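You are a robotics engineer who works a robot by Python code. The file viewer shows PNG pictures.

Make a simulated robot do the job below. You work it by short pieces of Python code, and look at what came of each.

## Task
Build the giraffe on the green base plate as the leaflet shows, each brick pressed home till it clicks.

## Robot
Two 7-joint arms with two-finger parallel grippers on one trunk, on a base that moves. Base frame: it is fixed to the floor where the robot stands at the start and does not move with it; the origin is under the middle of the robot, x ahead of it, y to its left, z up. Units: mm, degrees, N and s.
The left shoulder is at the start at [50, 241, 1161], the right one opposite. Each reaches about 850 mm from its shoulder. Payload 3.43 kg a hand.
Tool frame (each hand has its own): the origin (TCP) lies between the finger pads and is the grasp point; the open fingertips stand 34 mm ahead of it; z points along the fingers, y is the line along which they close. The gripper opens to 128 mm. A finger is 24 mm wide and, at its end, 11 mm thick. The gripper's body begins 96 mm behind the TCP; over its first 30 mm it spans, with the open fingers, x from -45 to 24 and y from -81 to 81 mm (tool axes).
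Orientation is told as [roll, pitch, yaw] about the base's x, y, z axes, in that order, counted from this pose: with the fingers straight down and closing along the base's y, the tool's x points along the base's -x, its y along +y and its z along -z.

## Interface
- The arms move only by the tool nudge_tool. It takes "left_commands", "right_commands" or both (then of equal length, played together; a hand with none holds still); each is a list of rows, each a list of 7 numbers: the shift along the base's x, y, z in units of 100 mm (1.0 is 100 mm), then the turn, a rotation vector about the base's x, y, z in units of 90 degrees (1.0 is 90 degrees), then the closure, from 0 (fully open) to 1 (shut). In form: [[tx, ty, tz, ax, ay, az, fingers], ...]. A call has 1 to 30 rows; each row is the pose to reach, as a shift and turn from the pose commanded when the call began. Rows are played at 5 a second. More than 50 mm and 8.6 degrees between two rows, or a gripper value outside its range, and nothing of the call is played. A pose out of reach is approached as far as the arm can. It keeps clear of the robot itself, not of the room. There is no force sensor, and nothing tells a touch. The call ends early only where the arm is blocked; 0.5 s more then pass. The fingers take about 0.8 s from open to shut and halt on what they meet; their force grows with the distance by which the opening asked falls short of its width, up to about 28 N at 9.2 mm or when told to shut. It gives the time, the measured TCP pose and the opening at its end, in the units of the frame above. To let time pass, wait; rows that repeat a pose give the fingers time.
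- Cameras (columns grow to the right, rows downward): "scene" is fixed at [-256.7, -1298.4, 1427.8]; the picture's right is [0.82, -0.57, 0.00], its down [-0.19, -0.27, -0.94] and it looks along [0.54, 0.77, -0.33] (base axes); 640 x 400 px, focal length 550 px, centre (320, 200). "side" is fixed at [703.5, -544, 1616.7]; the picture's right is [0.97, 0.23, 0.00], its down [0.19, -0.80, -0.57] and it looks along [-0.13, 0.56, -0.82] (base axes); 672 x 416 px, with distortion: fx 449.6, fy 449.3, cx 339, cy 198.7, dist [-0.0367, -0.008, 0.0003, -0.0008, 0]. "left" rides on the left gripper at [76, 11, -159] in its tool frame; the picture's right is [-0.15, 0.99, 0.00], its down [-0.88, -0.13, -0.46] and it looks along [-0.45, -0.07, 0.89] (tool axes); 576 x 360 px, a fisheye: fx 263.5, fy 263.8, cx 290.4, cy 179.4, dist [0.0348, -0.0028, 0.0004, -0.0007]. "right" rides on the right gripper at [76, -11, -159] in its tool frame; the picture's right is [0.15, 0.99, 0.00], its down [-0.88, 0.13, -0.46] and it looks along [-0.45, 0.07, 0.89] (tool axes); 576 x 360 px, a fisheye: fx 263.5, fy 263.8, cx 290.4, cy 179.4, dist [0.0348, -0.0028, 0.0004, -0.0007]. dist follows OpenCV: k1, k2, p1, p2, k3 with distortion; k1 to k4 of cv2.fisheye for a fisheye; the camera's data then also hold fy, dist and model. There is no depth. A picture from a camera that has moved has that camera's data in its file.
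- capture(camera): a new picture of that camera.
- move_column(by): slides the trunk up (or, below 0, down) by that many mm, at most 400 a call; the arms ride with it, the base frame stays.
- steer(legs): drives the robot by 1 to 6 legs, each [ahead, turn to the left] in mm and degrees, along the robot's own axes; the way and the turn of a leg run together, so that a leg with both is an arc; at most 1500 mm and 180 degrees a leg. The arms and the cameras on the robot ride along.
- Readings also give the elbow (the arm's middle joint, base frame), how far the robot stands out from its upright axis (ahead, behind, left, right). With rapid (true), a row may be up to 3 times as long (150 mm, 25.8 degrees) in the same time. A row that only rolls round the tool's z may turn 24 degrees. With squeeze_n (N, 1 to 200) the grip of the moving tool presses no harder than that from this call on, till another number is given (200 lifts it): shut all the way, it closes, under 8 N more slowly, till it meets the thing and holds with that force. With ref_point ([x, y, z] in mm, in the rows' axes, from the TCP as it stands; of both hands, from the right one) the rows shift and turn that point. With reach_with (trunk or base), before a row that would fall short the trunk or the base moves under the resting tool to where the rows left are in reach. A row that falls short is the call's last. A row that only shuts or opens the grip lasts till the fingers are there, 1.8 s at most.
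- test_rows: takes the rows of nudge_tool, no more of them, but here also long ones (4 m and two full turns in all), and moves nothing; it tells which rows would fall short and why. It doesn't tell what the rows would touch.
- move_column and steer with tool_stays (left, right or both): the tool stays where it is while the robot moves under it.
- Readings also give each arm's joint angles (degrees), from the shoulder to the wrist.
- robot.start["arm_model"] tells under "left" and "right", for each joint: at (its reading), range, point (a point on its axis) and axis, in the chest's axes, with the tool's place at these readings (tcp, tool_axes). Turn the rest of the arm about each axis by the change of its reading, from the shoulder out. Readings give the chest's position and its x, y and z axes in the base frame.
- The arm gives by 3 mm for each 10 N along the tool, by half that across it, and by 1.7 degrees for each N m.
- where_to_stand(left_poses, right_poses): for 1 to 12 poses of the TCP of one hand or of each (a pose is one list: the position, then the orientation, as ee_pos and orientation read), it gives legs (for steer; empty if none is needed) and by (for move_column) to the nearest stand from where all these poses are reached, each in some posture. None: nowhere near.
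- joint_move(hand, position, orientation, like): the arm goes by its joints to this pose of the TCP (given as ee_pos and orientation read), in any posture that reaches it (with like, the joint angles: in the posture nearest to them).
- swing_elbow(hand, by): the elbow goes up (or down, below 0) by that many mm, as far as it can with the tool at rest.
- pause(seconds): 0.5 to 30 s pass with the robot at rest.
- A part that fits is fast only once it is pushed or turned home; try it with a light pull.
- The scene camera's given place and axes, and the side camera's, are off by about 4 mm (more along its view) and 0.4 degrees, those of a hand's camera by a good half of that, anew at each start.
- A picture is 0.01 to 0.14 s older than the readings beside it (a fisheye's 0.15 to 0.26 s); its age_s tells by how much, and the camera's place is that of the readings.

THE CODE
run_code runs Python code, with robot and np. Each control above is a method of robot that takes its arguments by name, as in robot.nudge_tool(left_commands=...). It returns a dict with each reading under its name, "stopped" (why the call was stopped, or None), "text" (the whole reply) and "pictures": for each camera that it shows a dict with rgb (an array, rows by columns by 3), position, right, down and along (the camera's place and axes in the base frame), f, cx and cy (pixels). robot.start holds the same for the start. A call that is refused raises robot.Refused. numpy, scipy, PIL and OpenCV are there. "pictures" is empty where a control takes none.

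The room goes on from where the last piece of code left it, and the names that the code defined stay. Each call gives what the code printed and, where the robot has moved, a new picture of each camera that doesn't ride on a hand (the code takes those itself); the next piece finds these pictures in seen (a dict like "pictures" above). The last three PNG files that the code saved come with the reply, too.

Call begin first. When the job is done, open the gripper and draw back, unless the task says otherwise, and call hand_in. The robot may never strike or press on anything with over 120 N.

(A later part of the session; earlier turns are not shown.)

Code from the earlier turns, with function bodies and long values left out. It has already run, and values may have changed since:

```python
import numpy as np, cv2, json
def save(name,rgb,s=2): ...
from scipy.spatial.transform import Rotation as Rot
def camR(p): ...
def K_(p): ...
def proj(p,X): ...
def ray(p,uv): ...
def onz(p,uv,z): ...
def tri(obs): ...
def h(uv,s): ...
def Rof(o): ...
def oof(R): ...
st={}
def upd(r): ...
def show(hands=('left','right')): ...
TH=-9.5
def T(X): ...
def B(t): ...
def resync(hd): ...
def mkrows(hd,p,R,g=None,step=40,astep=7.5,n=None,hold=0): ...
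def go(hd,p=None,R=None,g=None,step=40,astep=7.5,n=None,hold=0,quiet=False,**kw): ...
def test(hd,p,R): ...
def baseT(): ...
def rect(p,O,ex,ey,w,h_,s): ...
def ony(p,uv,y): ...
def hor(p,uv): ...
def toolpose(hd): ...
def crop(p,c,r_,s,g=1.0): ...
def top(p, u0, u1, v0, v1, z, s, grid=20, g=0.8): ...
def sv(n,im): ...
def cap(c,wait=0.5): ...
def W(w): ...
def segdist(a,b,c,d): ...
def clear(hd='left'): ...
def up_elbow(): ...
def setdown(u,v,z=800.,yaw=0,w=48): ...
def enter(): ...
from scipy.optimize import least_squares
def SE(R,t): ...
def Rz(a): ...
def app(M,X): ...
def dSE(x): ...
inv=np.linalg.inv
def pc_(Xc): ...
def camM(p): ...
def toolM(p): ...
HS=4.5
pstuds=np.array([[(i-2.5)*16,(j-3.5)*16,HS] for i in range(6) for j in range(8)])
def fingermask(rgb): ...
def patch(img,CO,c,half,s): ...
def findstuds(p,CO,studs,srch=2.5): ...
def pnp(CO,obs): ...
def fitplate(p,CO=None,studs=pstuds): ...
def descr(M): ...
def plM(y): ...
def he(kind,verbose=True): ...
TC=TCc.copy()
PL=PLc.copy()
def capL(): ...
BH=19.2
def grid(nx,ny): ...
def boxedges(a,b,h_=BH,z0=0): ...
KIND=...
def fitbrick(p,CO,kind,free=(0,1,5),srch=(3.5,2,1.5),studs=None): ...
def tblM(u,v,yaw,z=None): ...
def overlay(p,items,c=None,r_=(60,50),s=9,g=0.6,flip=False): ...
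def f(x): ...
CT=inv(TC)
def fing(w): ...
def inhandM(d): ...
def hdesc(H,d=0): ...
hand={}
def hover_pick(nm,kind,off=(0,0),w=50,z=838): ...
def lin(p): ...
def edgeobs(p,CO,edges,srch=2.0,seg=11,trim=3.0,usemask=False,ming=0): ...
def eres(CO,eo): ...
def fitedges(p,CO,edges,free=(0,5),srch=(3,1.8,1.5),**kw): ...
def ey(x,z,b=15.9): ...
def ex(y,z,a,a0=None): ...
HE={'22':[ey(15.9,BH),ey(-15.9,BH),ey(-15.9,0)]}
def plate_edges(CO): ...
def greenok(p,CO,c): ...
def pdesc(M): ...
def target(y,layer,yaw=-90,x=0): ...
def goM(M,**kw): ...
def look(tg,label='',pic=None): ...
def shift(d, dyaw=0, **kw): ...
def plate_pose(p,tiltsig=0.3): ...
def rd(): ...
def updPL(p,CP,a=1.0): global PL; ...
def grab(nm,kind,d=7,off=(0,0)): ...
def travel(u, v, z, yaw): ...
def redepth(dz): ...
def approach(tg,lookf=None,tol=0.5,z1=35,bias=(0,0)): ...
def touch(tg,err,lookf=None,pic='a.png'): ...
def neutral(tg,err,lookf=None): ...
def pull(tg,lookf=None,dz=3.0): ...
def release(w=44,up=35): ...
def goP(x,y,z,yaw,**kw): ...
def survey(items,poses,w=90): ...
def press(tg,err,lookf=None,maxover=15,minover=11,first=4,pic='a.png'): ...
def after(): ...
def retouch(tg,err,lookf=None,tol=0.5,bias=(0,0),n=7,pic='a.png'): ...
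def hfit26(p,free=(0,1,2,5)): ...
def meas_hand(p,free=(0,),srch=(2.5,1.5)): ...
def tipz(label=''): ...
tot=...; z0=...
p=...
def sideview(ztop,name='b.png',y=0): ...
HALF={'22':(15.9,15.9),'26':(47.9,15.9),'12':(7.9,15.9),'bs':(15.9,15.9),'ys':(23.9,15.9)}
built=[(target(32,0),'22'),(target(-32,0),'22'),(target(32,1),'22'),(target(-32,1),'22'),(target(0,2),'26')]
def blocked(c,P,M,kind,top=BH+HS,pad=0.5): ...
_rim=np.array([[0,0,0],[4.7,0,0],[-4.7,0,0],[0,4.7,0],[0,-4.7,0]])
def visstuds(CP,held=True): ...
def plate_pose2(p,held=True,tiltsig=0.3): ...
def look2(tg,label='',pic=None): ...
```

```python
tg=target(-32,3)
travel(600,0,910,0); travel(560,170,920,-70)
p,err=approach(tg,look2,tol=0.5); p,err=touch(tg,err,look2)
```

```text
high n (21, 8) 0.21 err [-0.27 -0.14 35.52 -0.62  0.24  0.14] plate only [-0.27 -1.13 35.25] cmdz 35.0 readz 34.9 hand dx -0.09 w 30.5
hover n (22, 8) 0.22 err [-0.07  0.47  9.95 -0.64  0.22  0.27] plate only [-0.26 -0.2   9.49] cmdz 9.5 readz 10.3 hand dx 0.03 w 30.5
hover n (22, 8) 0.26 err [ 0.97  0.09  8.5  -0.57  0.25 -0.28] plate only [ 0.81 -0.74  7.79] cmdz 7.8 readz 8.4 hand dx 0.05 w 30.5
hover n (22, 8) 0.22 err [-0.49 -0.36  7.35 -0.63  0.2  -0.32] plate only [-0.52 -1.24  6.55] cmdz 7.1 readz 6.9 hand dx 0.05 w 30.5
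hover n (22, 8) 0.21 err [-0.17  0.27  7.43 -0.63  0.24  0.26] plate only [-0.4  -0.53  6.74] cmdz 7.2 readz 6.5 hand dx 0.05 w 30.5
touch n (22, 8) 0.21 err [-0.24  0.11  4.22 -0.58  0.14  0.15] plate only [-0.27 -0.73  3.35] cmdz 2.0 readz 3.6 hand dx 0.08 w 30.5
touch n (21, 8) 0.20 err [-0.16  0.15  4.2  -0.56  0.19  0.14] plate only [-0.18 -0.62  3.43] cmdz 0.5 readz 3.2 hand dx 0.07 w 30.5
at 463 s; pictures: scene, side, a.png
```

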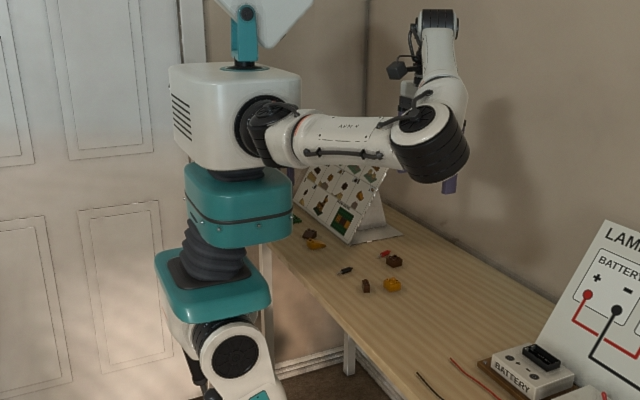

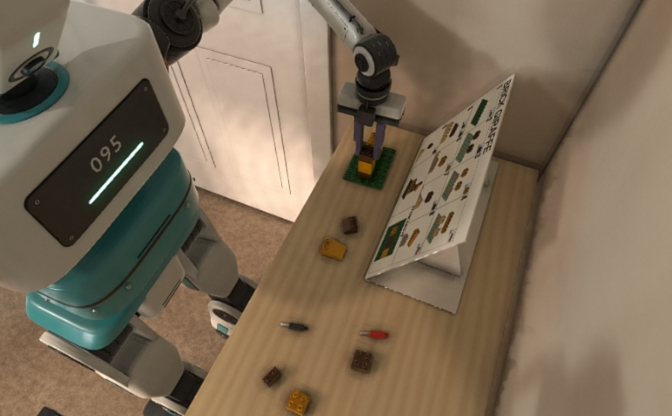

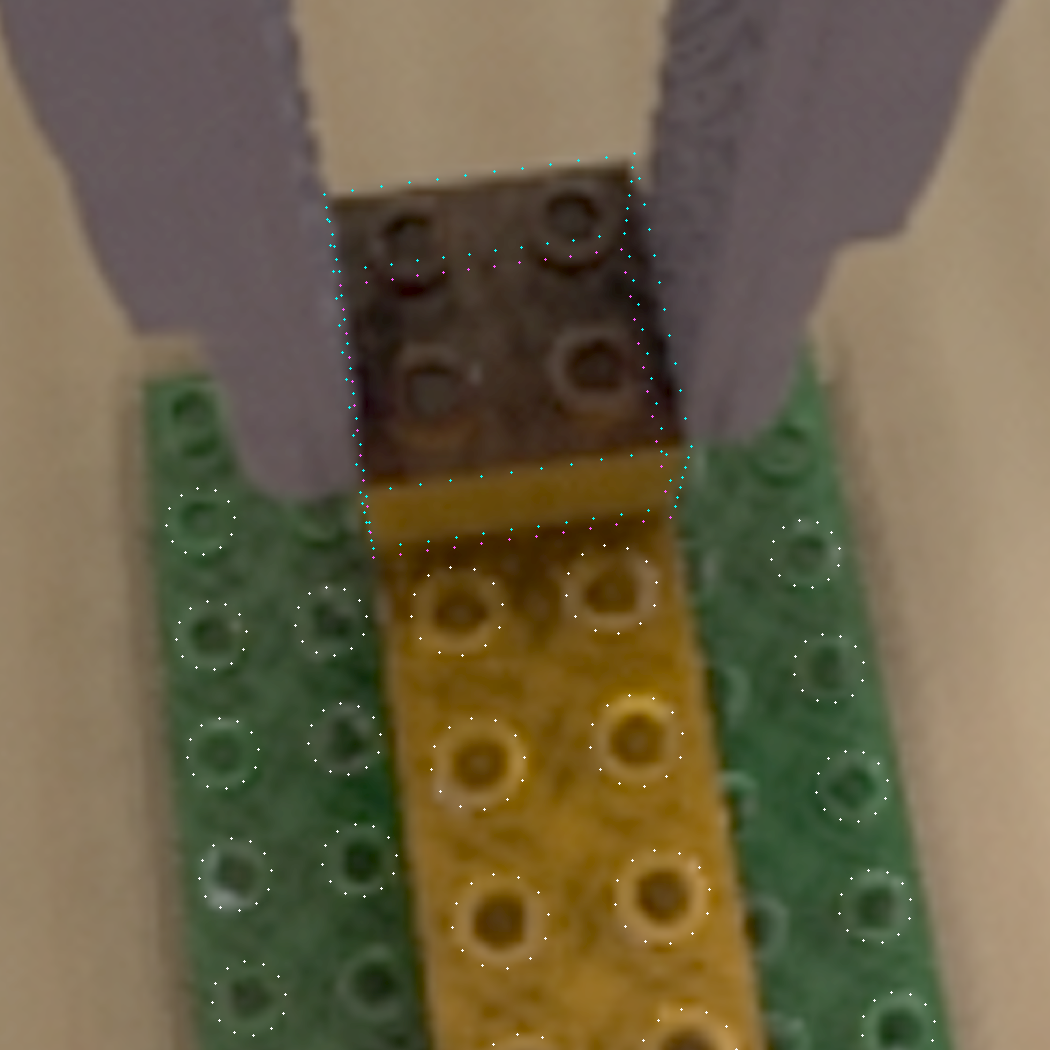

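```python
p,err,drop=press(tg,err,look2,maxover=14,minover=11)
p,err=neutral(tg,err,look2)
```

```text
press 4 n (22, 8) 0.22 err [-0.15  0.19  1.52 -0.57  0.14  0.16] plate only [-0.18 -0.57  0.87] cmdz -3.5 readz -0.4 hand dx 0.10 w 30.5
press 6.5 n (21, 8) 0.21 err [-0.09  0.18  1.26 -0.44 -0.13  0.22] plate only [-0.16 -0.39  0.69] cmdz -6.0 readz -0.6 hand dx 0.09 w 30.5
press 9.0 n (21, 8) 0.23 err [-0.09  0.17  1.23 -0.34 -0.08  0.21] plate only [-0.03 -0.47  0.62] cmdz -8.5 readz -0.6 hand dx 0.10 w 30.5
press 11.5 n (22, 8) 0.22 err [-0.1   0.17  1.18 -0.34 -0.16  0.2 ] plate only [-0.03 -0.47  0.55] cmdz -11.0 readz -0.7 hand dx 0.08 w 30.5
dropped 3.0
neutral n (21, 8) 0.20 err [-0.08  0.16  1.32 -0.44 -0.06  0.22] plate only [-0.05 -0.5   0.72] cmdz 1.2 readz -0.2 hand dx 0.12 w 30.5
at 468 s; pictures: scene, side, a.png
```

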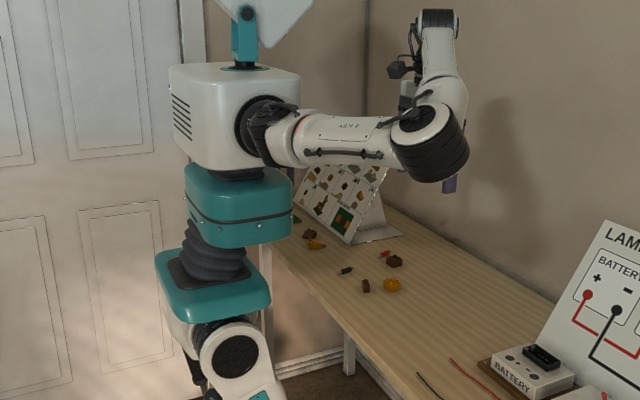

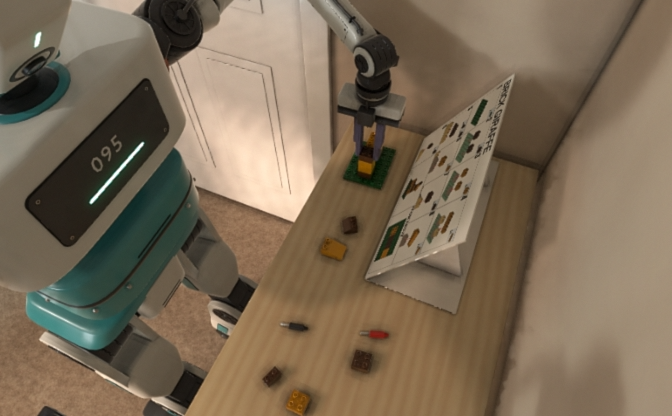

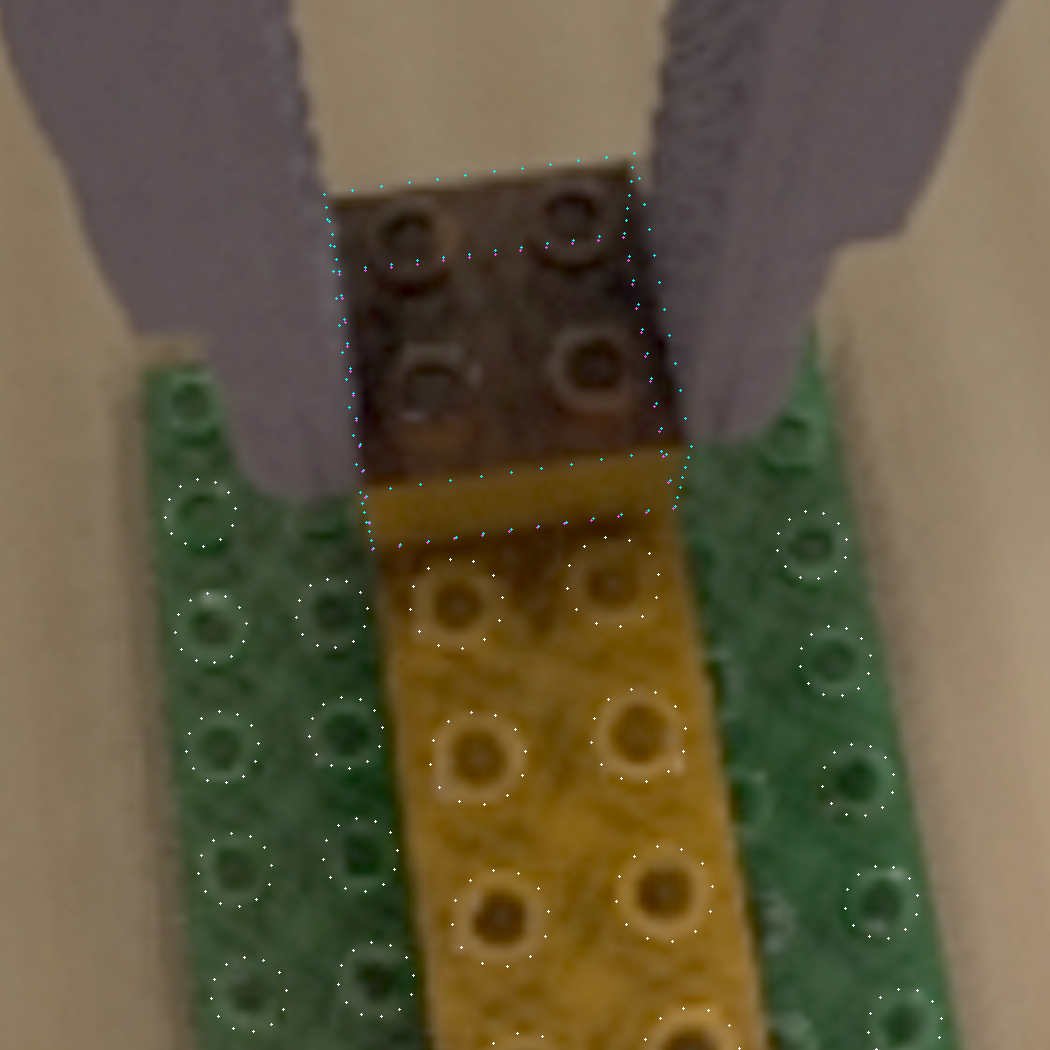

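```python
def after():
    p=capL(); CP,n,e,X=plate_pose2(p,held=False); updPL(p,CP); return p
release(); built.append((tg,'22')); after()
travel(570,170,930,-70); travel(595,70,890,30)
HE['bs']=[ey(15.9,BH),ey(-15.9,0)]
KIND['bs']['E']=np.array([ey(15.9,BH),ey(15.9,0),ey(0,BH),ex(15.9,BH,15.9,0),ex(15.9,0,15.9),ex(-15.9,BH,15.9,0),ey(-15.9,3.4),ey(-15.9,0),((0,15.9,BH),(-15.9,15.9,3.4)),((0,-15.9,BH),(-15.9,-15.9,3.4)),ex(-15.9,0,15.9)],float)
p,CO,e=hover_pick('bs','bs')
sv('a.png',overlay(p,[(CO,KIND['bs']['st'],KIND['bs']['E'])],r_=(45,40),s=11,flip=True))
```

```text
PL [577.57 254.71   2.11]
bs 2 0.02 [598.04  66.76  30.07] q [41.2, 65.1, -62.0, 123.4, 64.5, -85.8, 84.6]
at 477 s; pictures: scene, side, a.png
```

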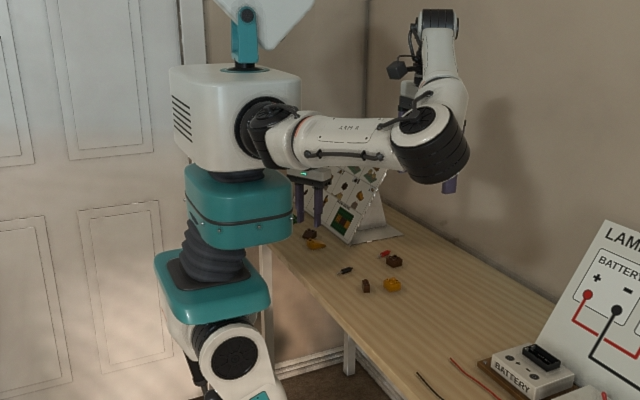

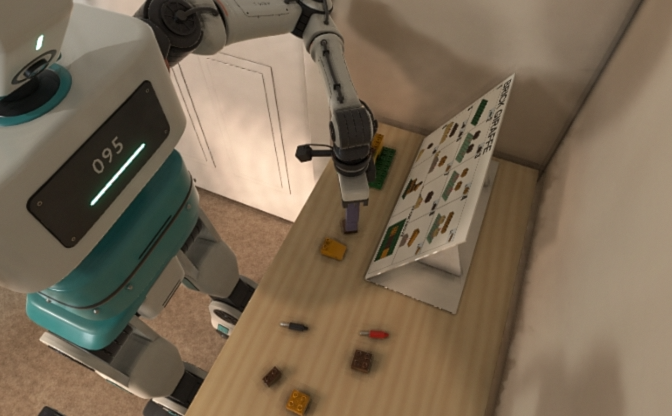

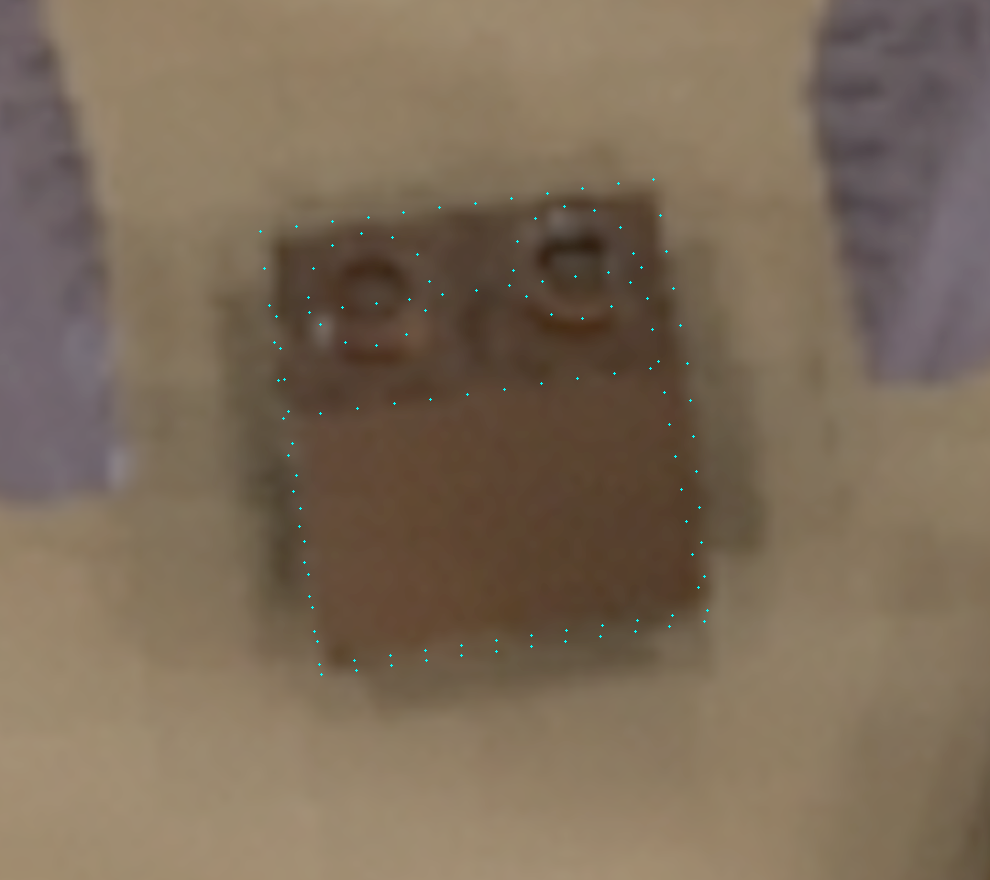

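```python
print(T(st['left_elbow']))
grab('bs','bs',4.5)
p=hand['p']; CO,obs,e=fitbrick(p,CT@hand['H'],'bs',free=(0,1)); print('rings',hdesc(TC@CO,hand['d']),e)
eo=edgeobs(p,CT@hand['H'],[ey(15.9,BH),ey(0,BH),ey(-15.9,3.4),ey(-15.9,0)],1.5); print([(o[4],round(o[5],2),round(o[3],2)) for o in eo])
```

```text
[ 407.68  298.18 1102.9 ]
left T [596.43  68.17 802.  ] o [-0.1, -0.2, 20.8] err [-1.36  1.66 -1.5 ] [-0.02 -0.22  0.23] w 50.5 elbT [ 406.86  298.85 1088.7 ] q [38.0, 63.1, -64.1, 119.9, 60.2, -82.0, 84.0]
gripped w 30.5 d 3.8 [ 0.89 -0.4  -0.   -0.    0.   -0.25] [ 0.1 -0.1]
lifted  w 30.5 [ 1.05 -0.4   0.   -0.    0.   -0.25] [ 0.37  0.2  -0.31 -0.2 ]
   free z,yaw [ 1.88 -0.41 -2.12 -0.    0.   -0.35] [ 0.07 -0.07 -0.07  0.07]
rings [ 1.06 -0.26  0.   -0.    0.   -0.25] 0.023966188026161957
[(0, np.float64(-0.36), np.float32(0.85)), (0, np.float64(-0.2), np.float32(0.7)), (1, np.float64(-0.11), np.float32(0.11)), (1, np.float64(0.06), np.float32(0.13)), (2, np.float64(-1.06), np.float32(0.34)), (3, np.float64(0.31), np.float32(0.19)), (3, np.float64(0.19), np.float32(0.34))]
at 482 s; pictures: scene, side, hand.png
```

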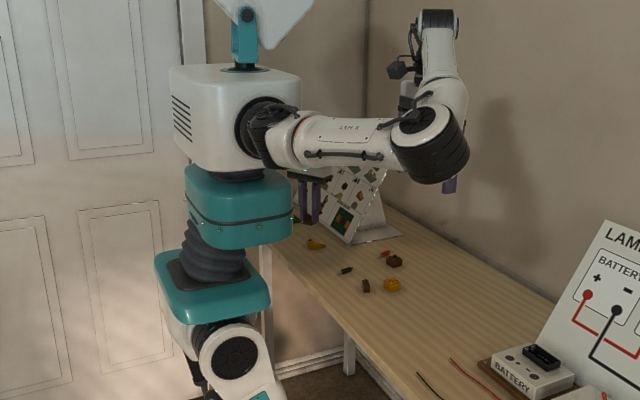

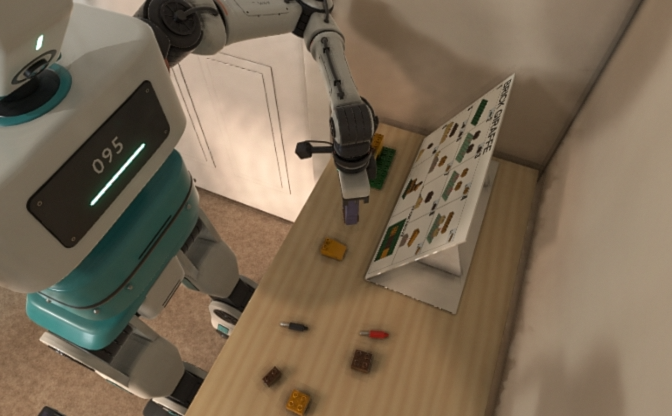

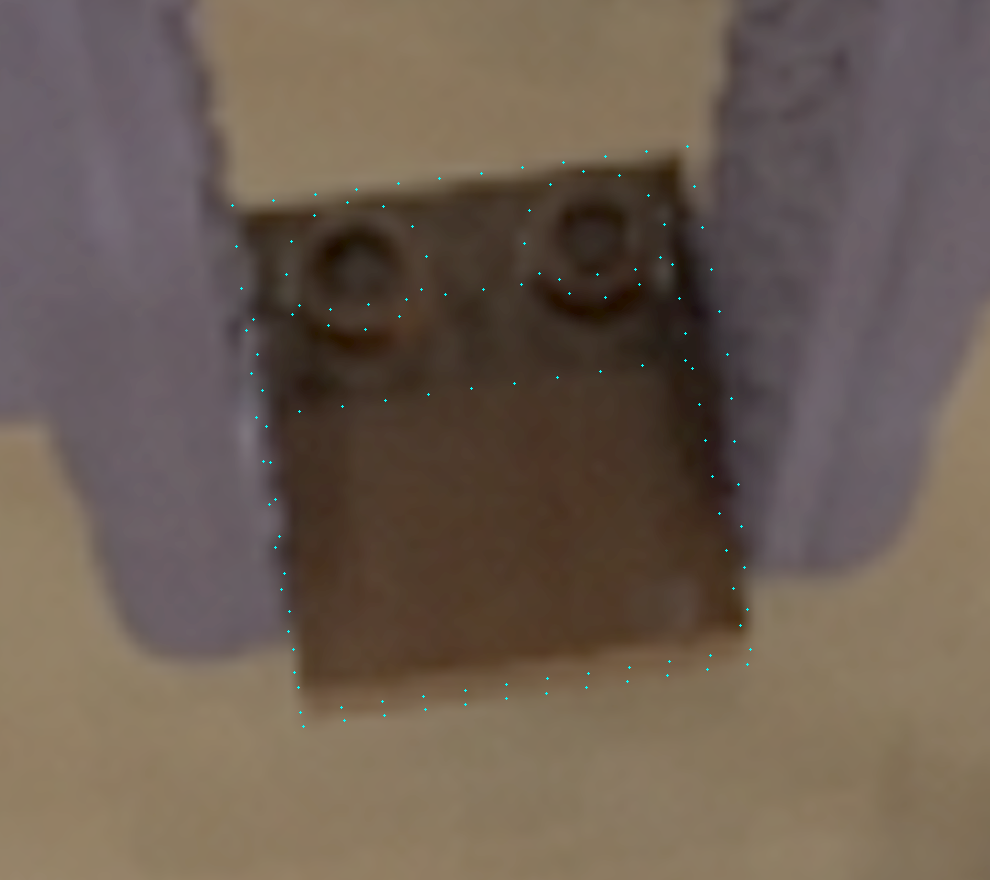

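```python
tg=target(0,3)
travel(595,70,915,30); travel(560,200,935,-70)
p,err=approach(tg,look2,tol=0.9,bias=(0,1.8),z1=38)
for i in range(5):
    e=err[:2]-[0,0.3]
    if np.hypot(*e)<0.45: break
    shift([-e[0]*.7,-e[1]*.7,0]); p,err=look2(tg,'close')
p,err=touch(tg,err,look2)
```

```text
high n (17, 6) 0.20 err [ 1.82  2.86 37.43 -0.58  0.22 -0.01] plate only [ 1.53  2.   37.25] cmdz 38.0 readz 37.4 hand dx 0.19 w 30.5
hover n (16, 6) 0.23 err [-0.12  1.4   9.86 -0.52  0.19  0.05] plate only [-0.33  0.79  9.71] cmdz 10.6 readz 10.5 hand dx -0.16 w 30.5
hover n (16, 8) 0.19 err [-0.06  1.68  8.66 -0.48  0.22  0.09] plate only [-0.03  1.23  8.65] cmdz 8.9 readz 9.1 hand dx -0.13 w 30.5
close n (16, 6) 0.21 err [-0.62  0.67  8.63 -0.56  0.17  0.09] plate only [-0.67  0.11  8.72] cmdz 8.9 readz 9.0 hand dx -0.12 w 30.5
close n (16, 6) 0.19 err [-0.54  0.73  8.7  -0.49  0.17  0.11] plate only [-0.68  0.18  8.79] cmdz 8.9 readz 9.0 hand dx -0.14 w 30.5
close n (16, 6) 0.25 err [ 0.02  0.37  8.34 -0.45  0.1   0.14] plate only [-0.18 -0.01  8.37] cmdz 8.9 readz 7.7 hand dx -0.14 w 30.5
touch n (16, 8) 0.23 err [-0.08 -0.05  3.65 -0.54 -0.01 -0.01] plate only [-0.25 -0.41  3.71] cmdz 2.9 readz 3.6 hand dx -0.11 w 30.5
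touch n (16, 8) 0.24 err [-0.08 -0.1   3.42 -0.48  0.08 -0.08] plate only [-0.21 -0.54  3.5 ] cmdz 1.4 readz 3.3 hand dx -0.12 w 30.5
at 495 s; pictures: scene, side, a.png
```

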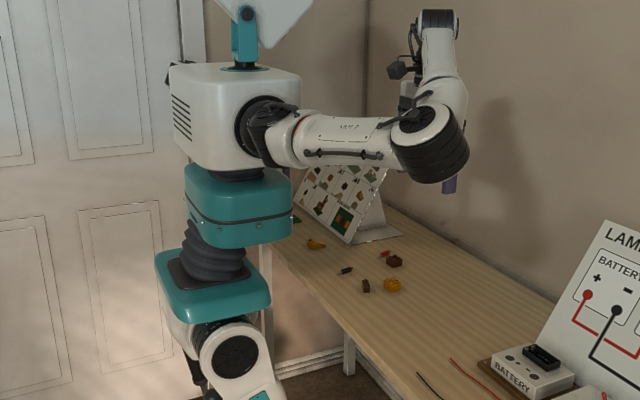

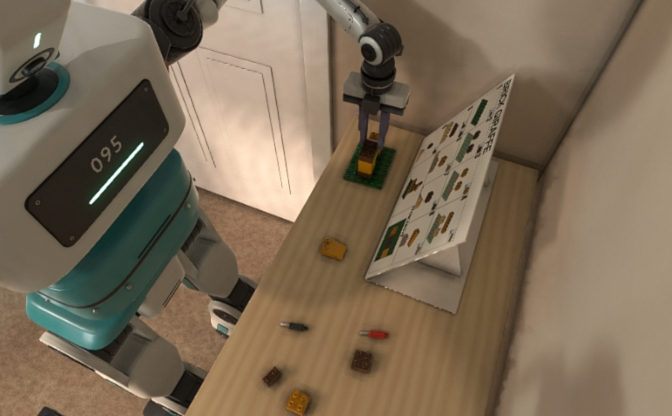

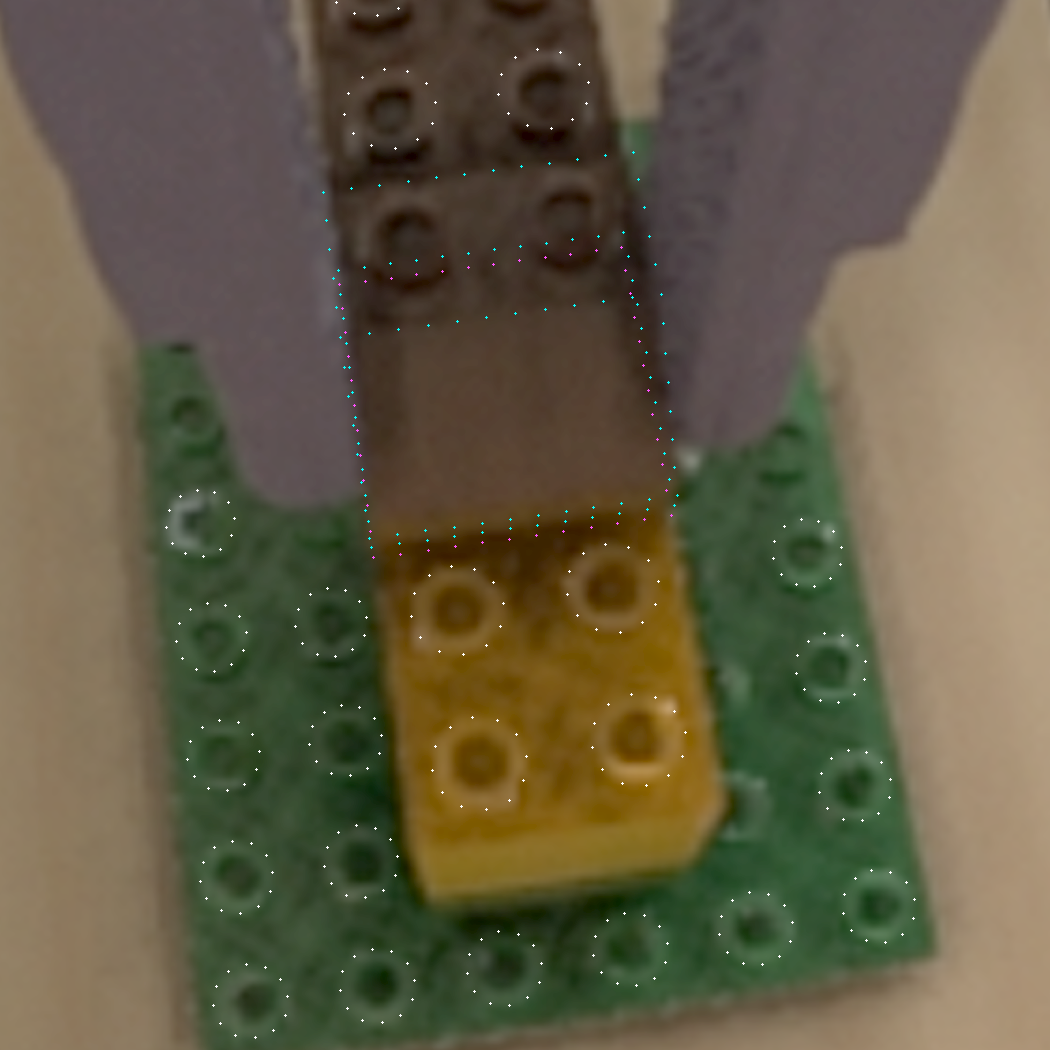

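```python
p,err,drop=press(tg,err,look2,maxover=14,minover=11)
p,err=neutral(tg,err,look2)
if drop>2.4:
    release(); built.append((tg,'bs')); after(); pv=sideview(77)
```

```text
press 4 n (16, 8) 0.20 err [-0.01 -0.01  0.7  -0.54  0.16 -0.06] plate only [-0.06 -0.64  0.68] cmdz -2.6 readz 1.1 hand dx -1.05 w 30.5
press 6.5 n (16, 8) 0.22 err [-0.04 -0.02  0.52 -0.55  0.1  -0.09] plate only [-0.13 -0.56  0.39] cmdz -5.1 readz 0.9 hand dx -1.05 w 30.5
press 9.0 n (16, 8) 0.20 err [-0.03 -0.03  0.47 -0.54  0.11 -0.07] plate only [-0.13 -0.56  0.28] cmdz -7.6 readz 0.9 hand dx -1.06 w 30.5
press 11.5 n (15, 8) 0.22 err [-0.03 -0.06  0.37 -0.47  0.08 -0.09] plate only [-0.08 -0.65  0.12] cmdz -10.1 readz 0.8 hand dx -0.81 w 30.5
dropped 3.1
neutral n (16, 8) 0.20 err [-0.04 -0.03  0.49 -0.54  0.09 -0.08] plate only [-0.11 -0.55  0.4 ] cmdz 0.4 readz 0.9 hand dx -0.80 w 30.5
PL [577.14 255.18   2.25]
at 510 s; pictures: scene, side, a.png, b.png
```

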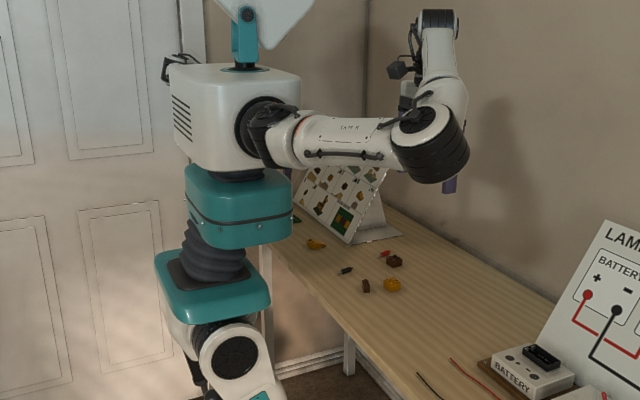

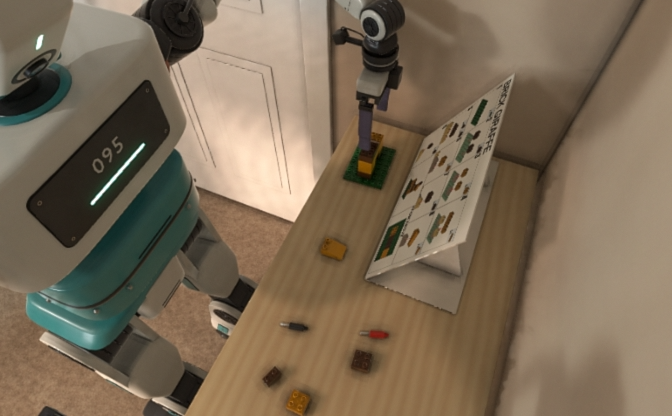

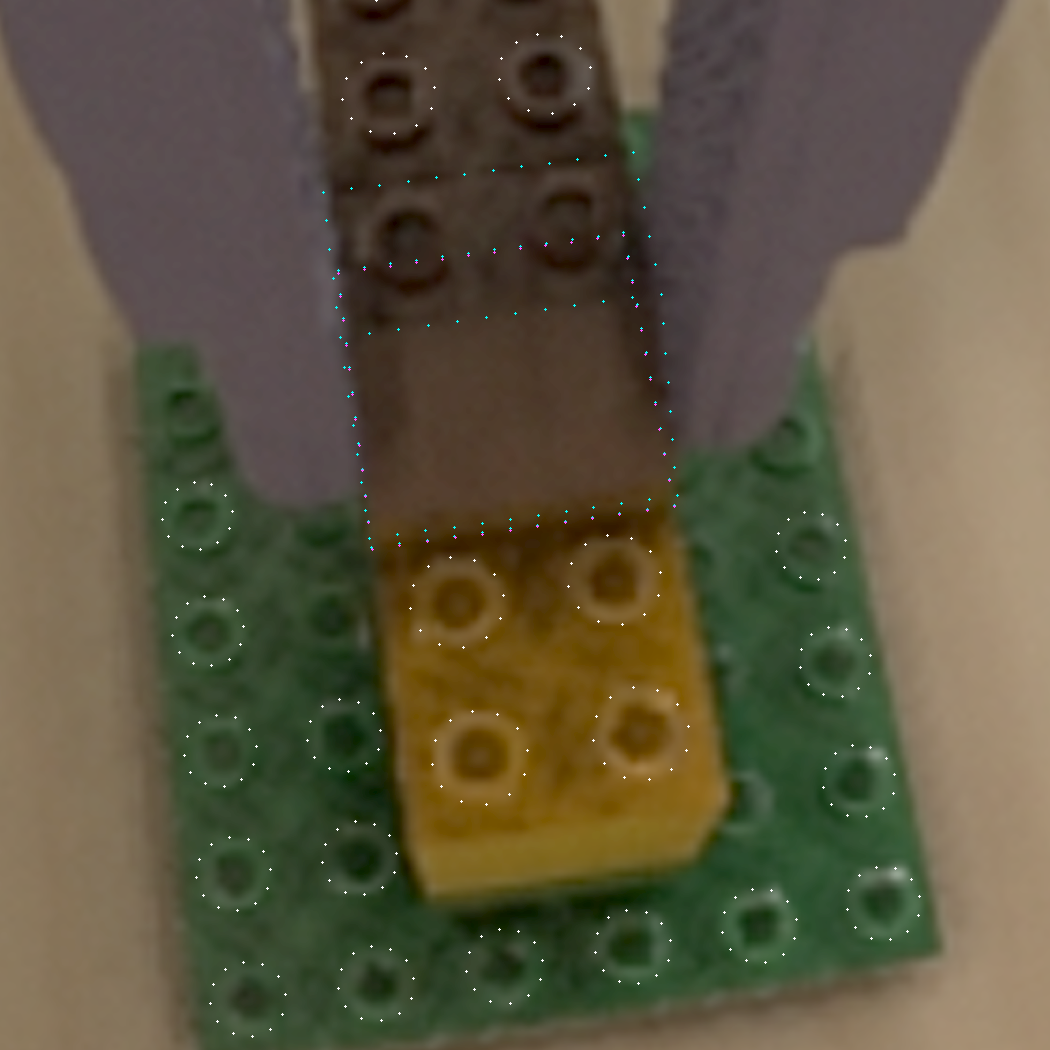

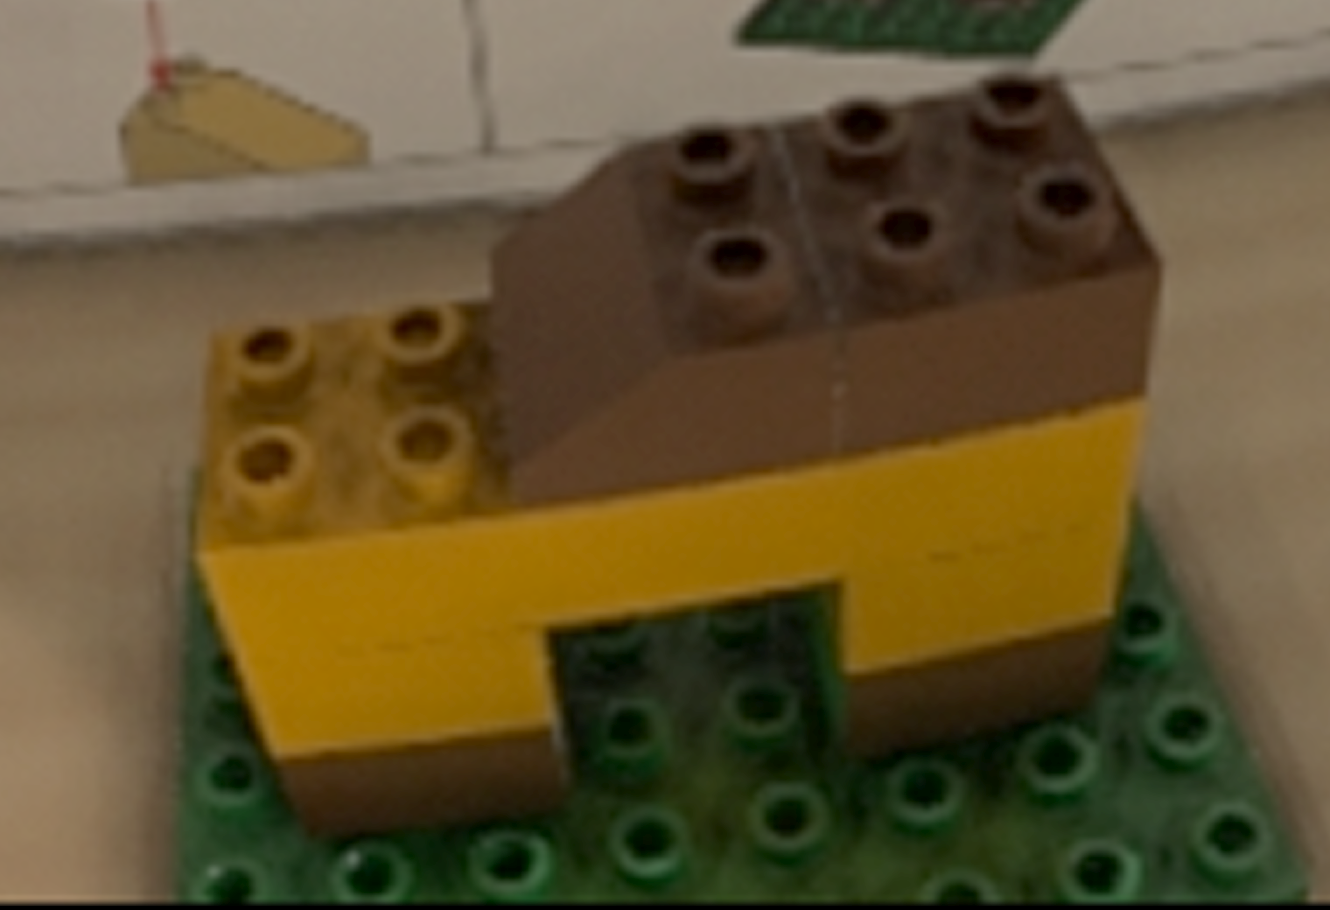

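```python
travel(600,100,930,0); travel(650,-290,890,0)
hover_pick('y3','22'); grab('y3','22',5.5)
```

```text
y3 4 0.16 [ 653.33 -305.23   -0.91] q [63.7, -3.4, -84.6, 78.9, 62.7, -91.3, 80.0]
left T [ 649.74 -303.12  802.6 ] o [-0.1, -0.2, -10.2] err [-3.2   2.67 -1.9 ] [-0.13 -0.18  0.21] w 50.4 elbT [ 569.58  -10.74 1060.1 ] q [60.9, -4.0, -86.4, 74.9, 60.4, -87.6, 77.8]
gripped w 30.5 d 4.5 [ 0.59 -0.4   0.   -0.    0.   -0.25] [ 0.98 -0.24 -0.1   0.09 -0.05]
lifted  w 30.5 [ 0.3  -0.4   0.   -0.    0.   -0.25] [ 0.61  0.64 -0.42 -0.28  0.01 -0.04]
   free z,yaw [ 1.46 -0.4  -3.33 -0.    0.   -0.11] [ 0.04  0.03 -0.29 -0.19  0.25  0.17]
at 520 s; pictures: scene, side, hand.png
```

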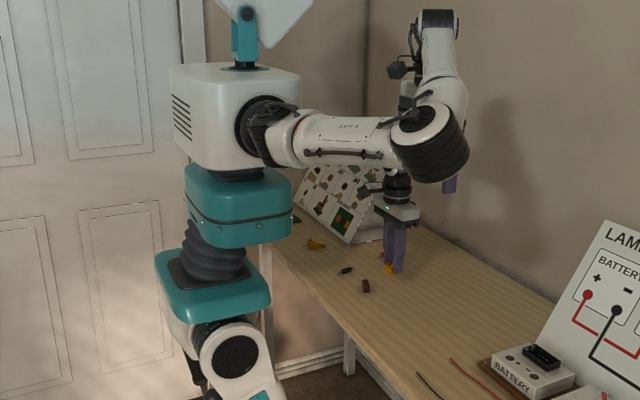

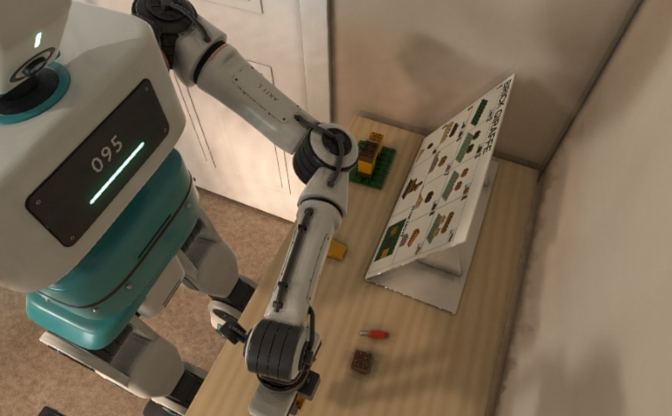

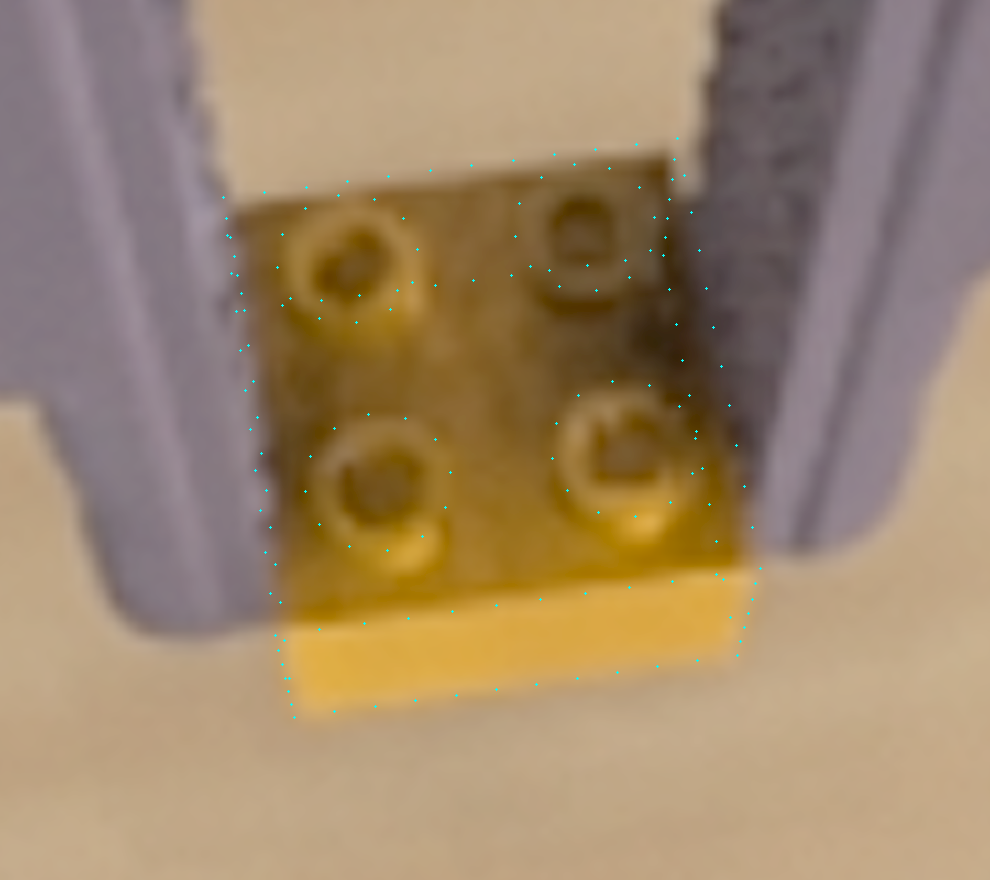

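```python
tg=target(-32,4)
travel(640,-150,920,0); travel(560,150,945,-70)
p,err=approach(tg,look2,tol=0.5); p,err=touch(tg,err,look2)
p2_,err=retouch(tg,err,look2,tol=0.5)
```

```text
high n (20, 6) 0.30 err [-0.29  1.22 35.58 -0.39 -0.09  0.15] plate only [-1.06 -0.18 35.27] cmdz 35.0 readz 34.5 hand dx 0.06 w 30.5
hover n (24, 6) 0.28 err [-0.57 -0.25 10.35 -0.38 -0.06 -0.46] plate only [-0.8  -1.23  9.9 ] cmdz 9.4 readz 9.1 hand dx 0.16 w 30.5
hover n (24, 6) 0.25 err [-0.09 -0.47  7.71 -0.4   0.03  0.16] plate only [-0.3  -1.26  7.34] cmdz 7.4 readz 6.7 hand dx 0.16 w 30.5
touch n (23, 6) 0.25 err [-0.2   0.02  4.82 -0.44 -0.01  0.02] plate only [-0.22 -0.81  4.47] cmdz 2.0 readz 5.0 hand dx 0.21 w 30.5
touch n (24, 6) 0.26 err [-0.17  0.    4.4  -0.37  0.1   0.06] plate only [-0.28 -1.02  3.86] cmdz 0.5 readz 3.0 hand dx 0.22 w 30.5
at 530 s; pictures: scene, side, a.png
```

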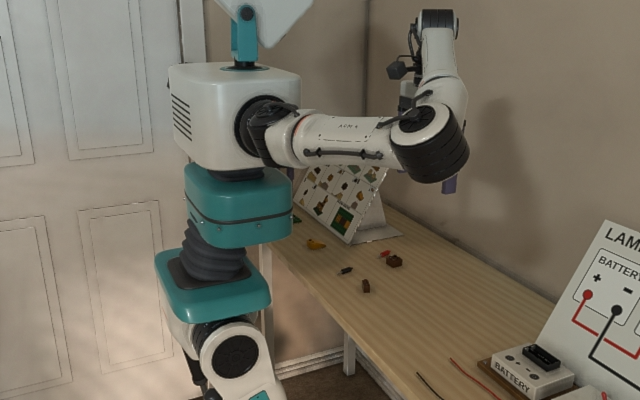

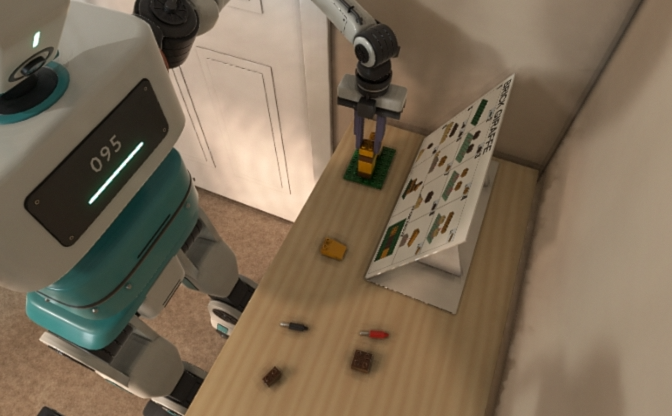

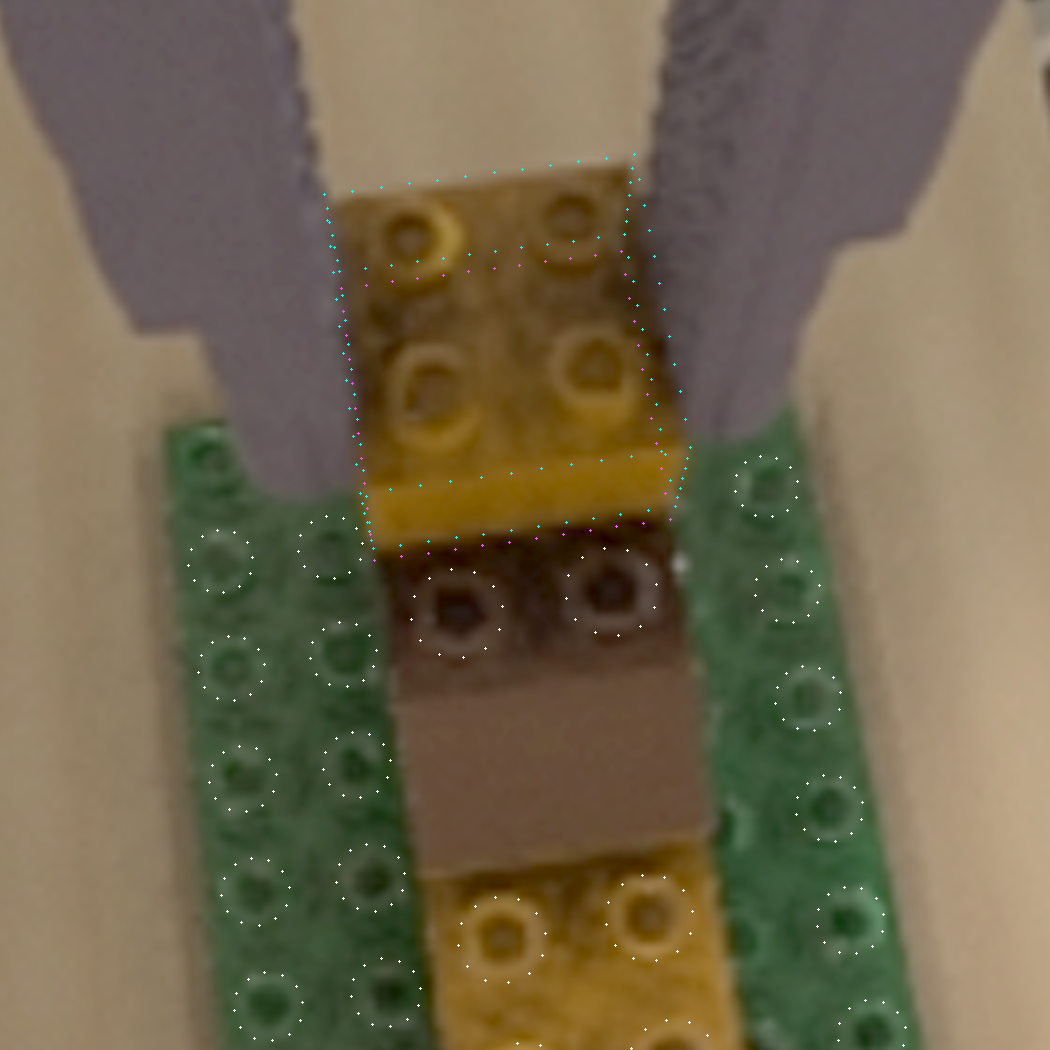

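```python
p,err,drop=press(tg,err,look2,maxover=14,minover=11)
p,err=neutral(tg,err,look2)
if drop>2.4:
    release(); built.append((tg,'22')); after()
    travel(570,170,960,-70); travel(640,-100,930,0); travel(720,-195,890,5)
    hover_pick('b4','22')
```

```text
press 4 n (23, 6) 0.29 err [-0.22 -0.    1.88 -0.41  0.02 -0.05] plate only [-0.43 -0.84  1.44] cmdz -3.5 readz 2.1 hand dx 0.32 w 30.5
press 6.5 n (23, 6) 0.25 err [-0.09  0.    1.86 -0.43  0.14  0.11] plate only [-0.34 -0.74  1.48] cmdz -6.0 readz 2.0 hand dx 0.31 w 30.5
press 9.0 n (22, 6) 0.23 err [-0.05  0.04  1.72 -0.61  0.07  0.1 ] plate only [-0.18 -0.86  1.28] cmdz -8.5 readz 1.9 hand dx 0.37 w 30.5
press 11.5 n (23, 6) 0.25 err [-0.15  0.03  1.62 -0.5  -0.03 -0.01] plate only [-0.29 -0.88  1.18] cmdz -11.0 readz 1.8 hand dx 0.33 w 30.5
dropped 2.8
neutral n (23, 6) 0.23 err [-0.11  0.04  1.66 -0.53  0.01  0.01] plate only [-0.29 -0.88  1.22] cmdz 1.6 readz 2.3 hand dx 0.37 w 30.5
PL [578.13 255.84   2.52]
b4 4 0.1 [ 730.28 -196.22    5.42] q [65.8, 11.2, -81.3, 78.8, 66.0, -88.9, 70.8]
at 545 s; pictures: scene, side, a.png
```

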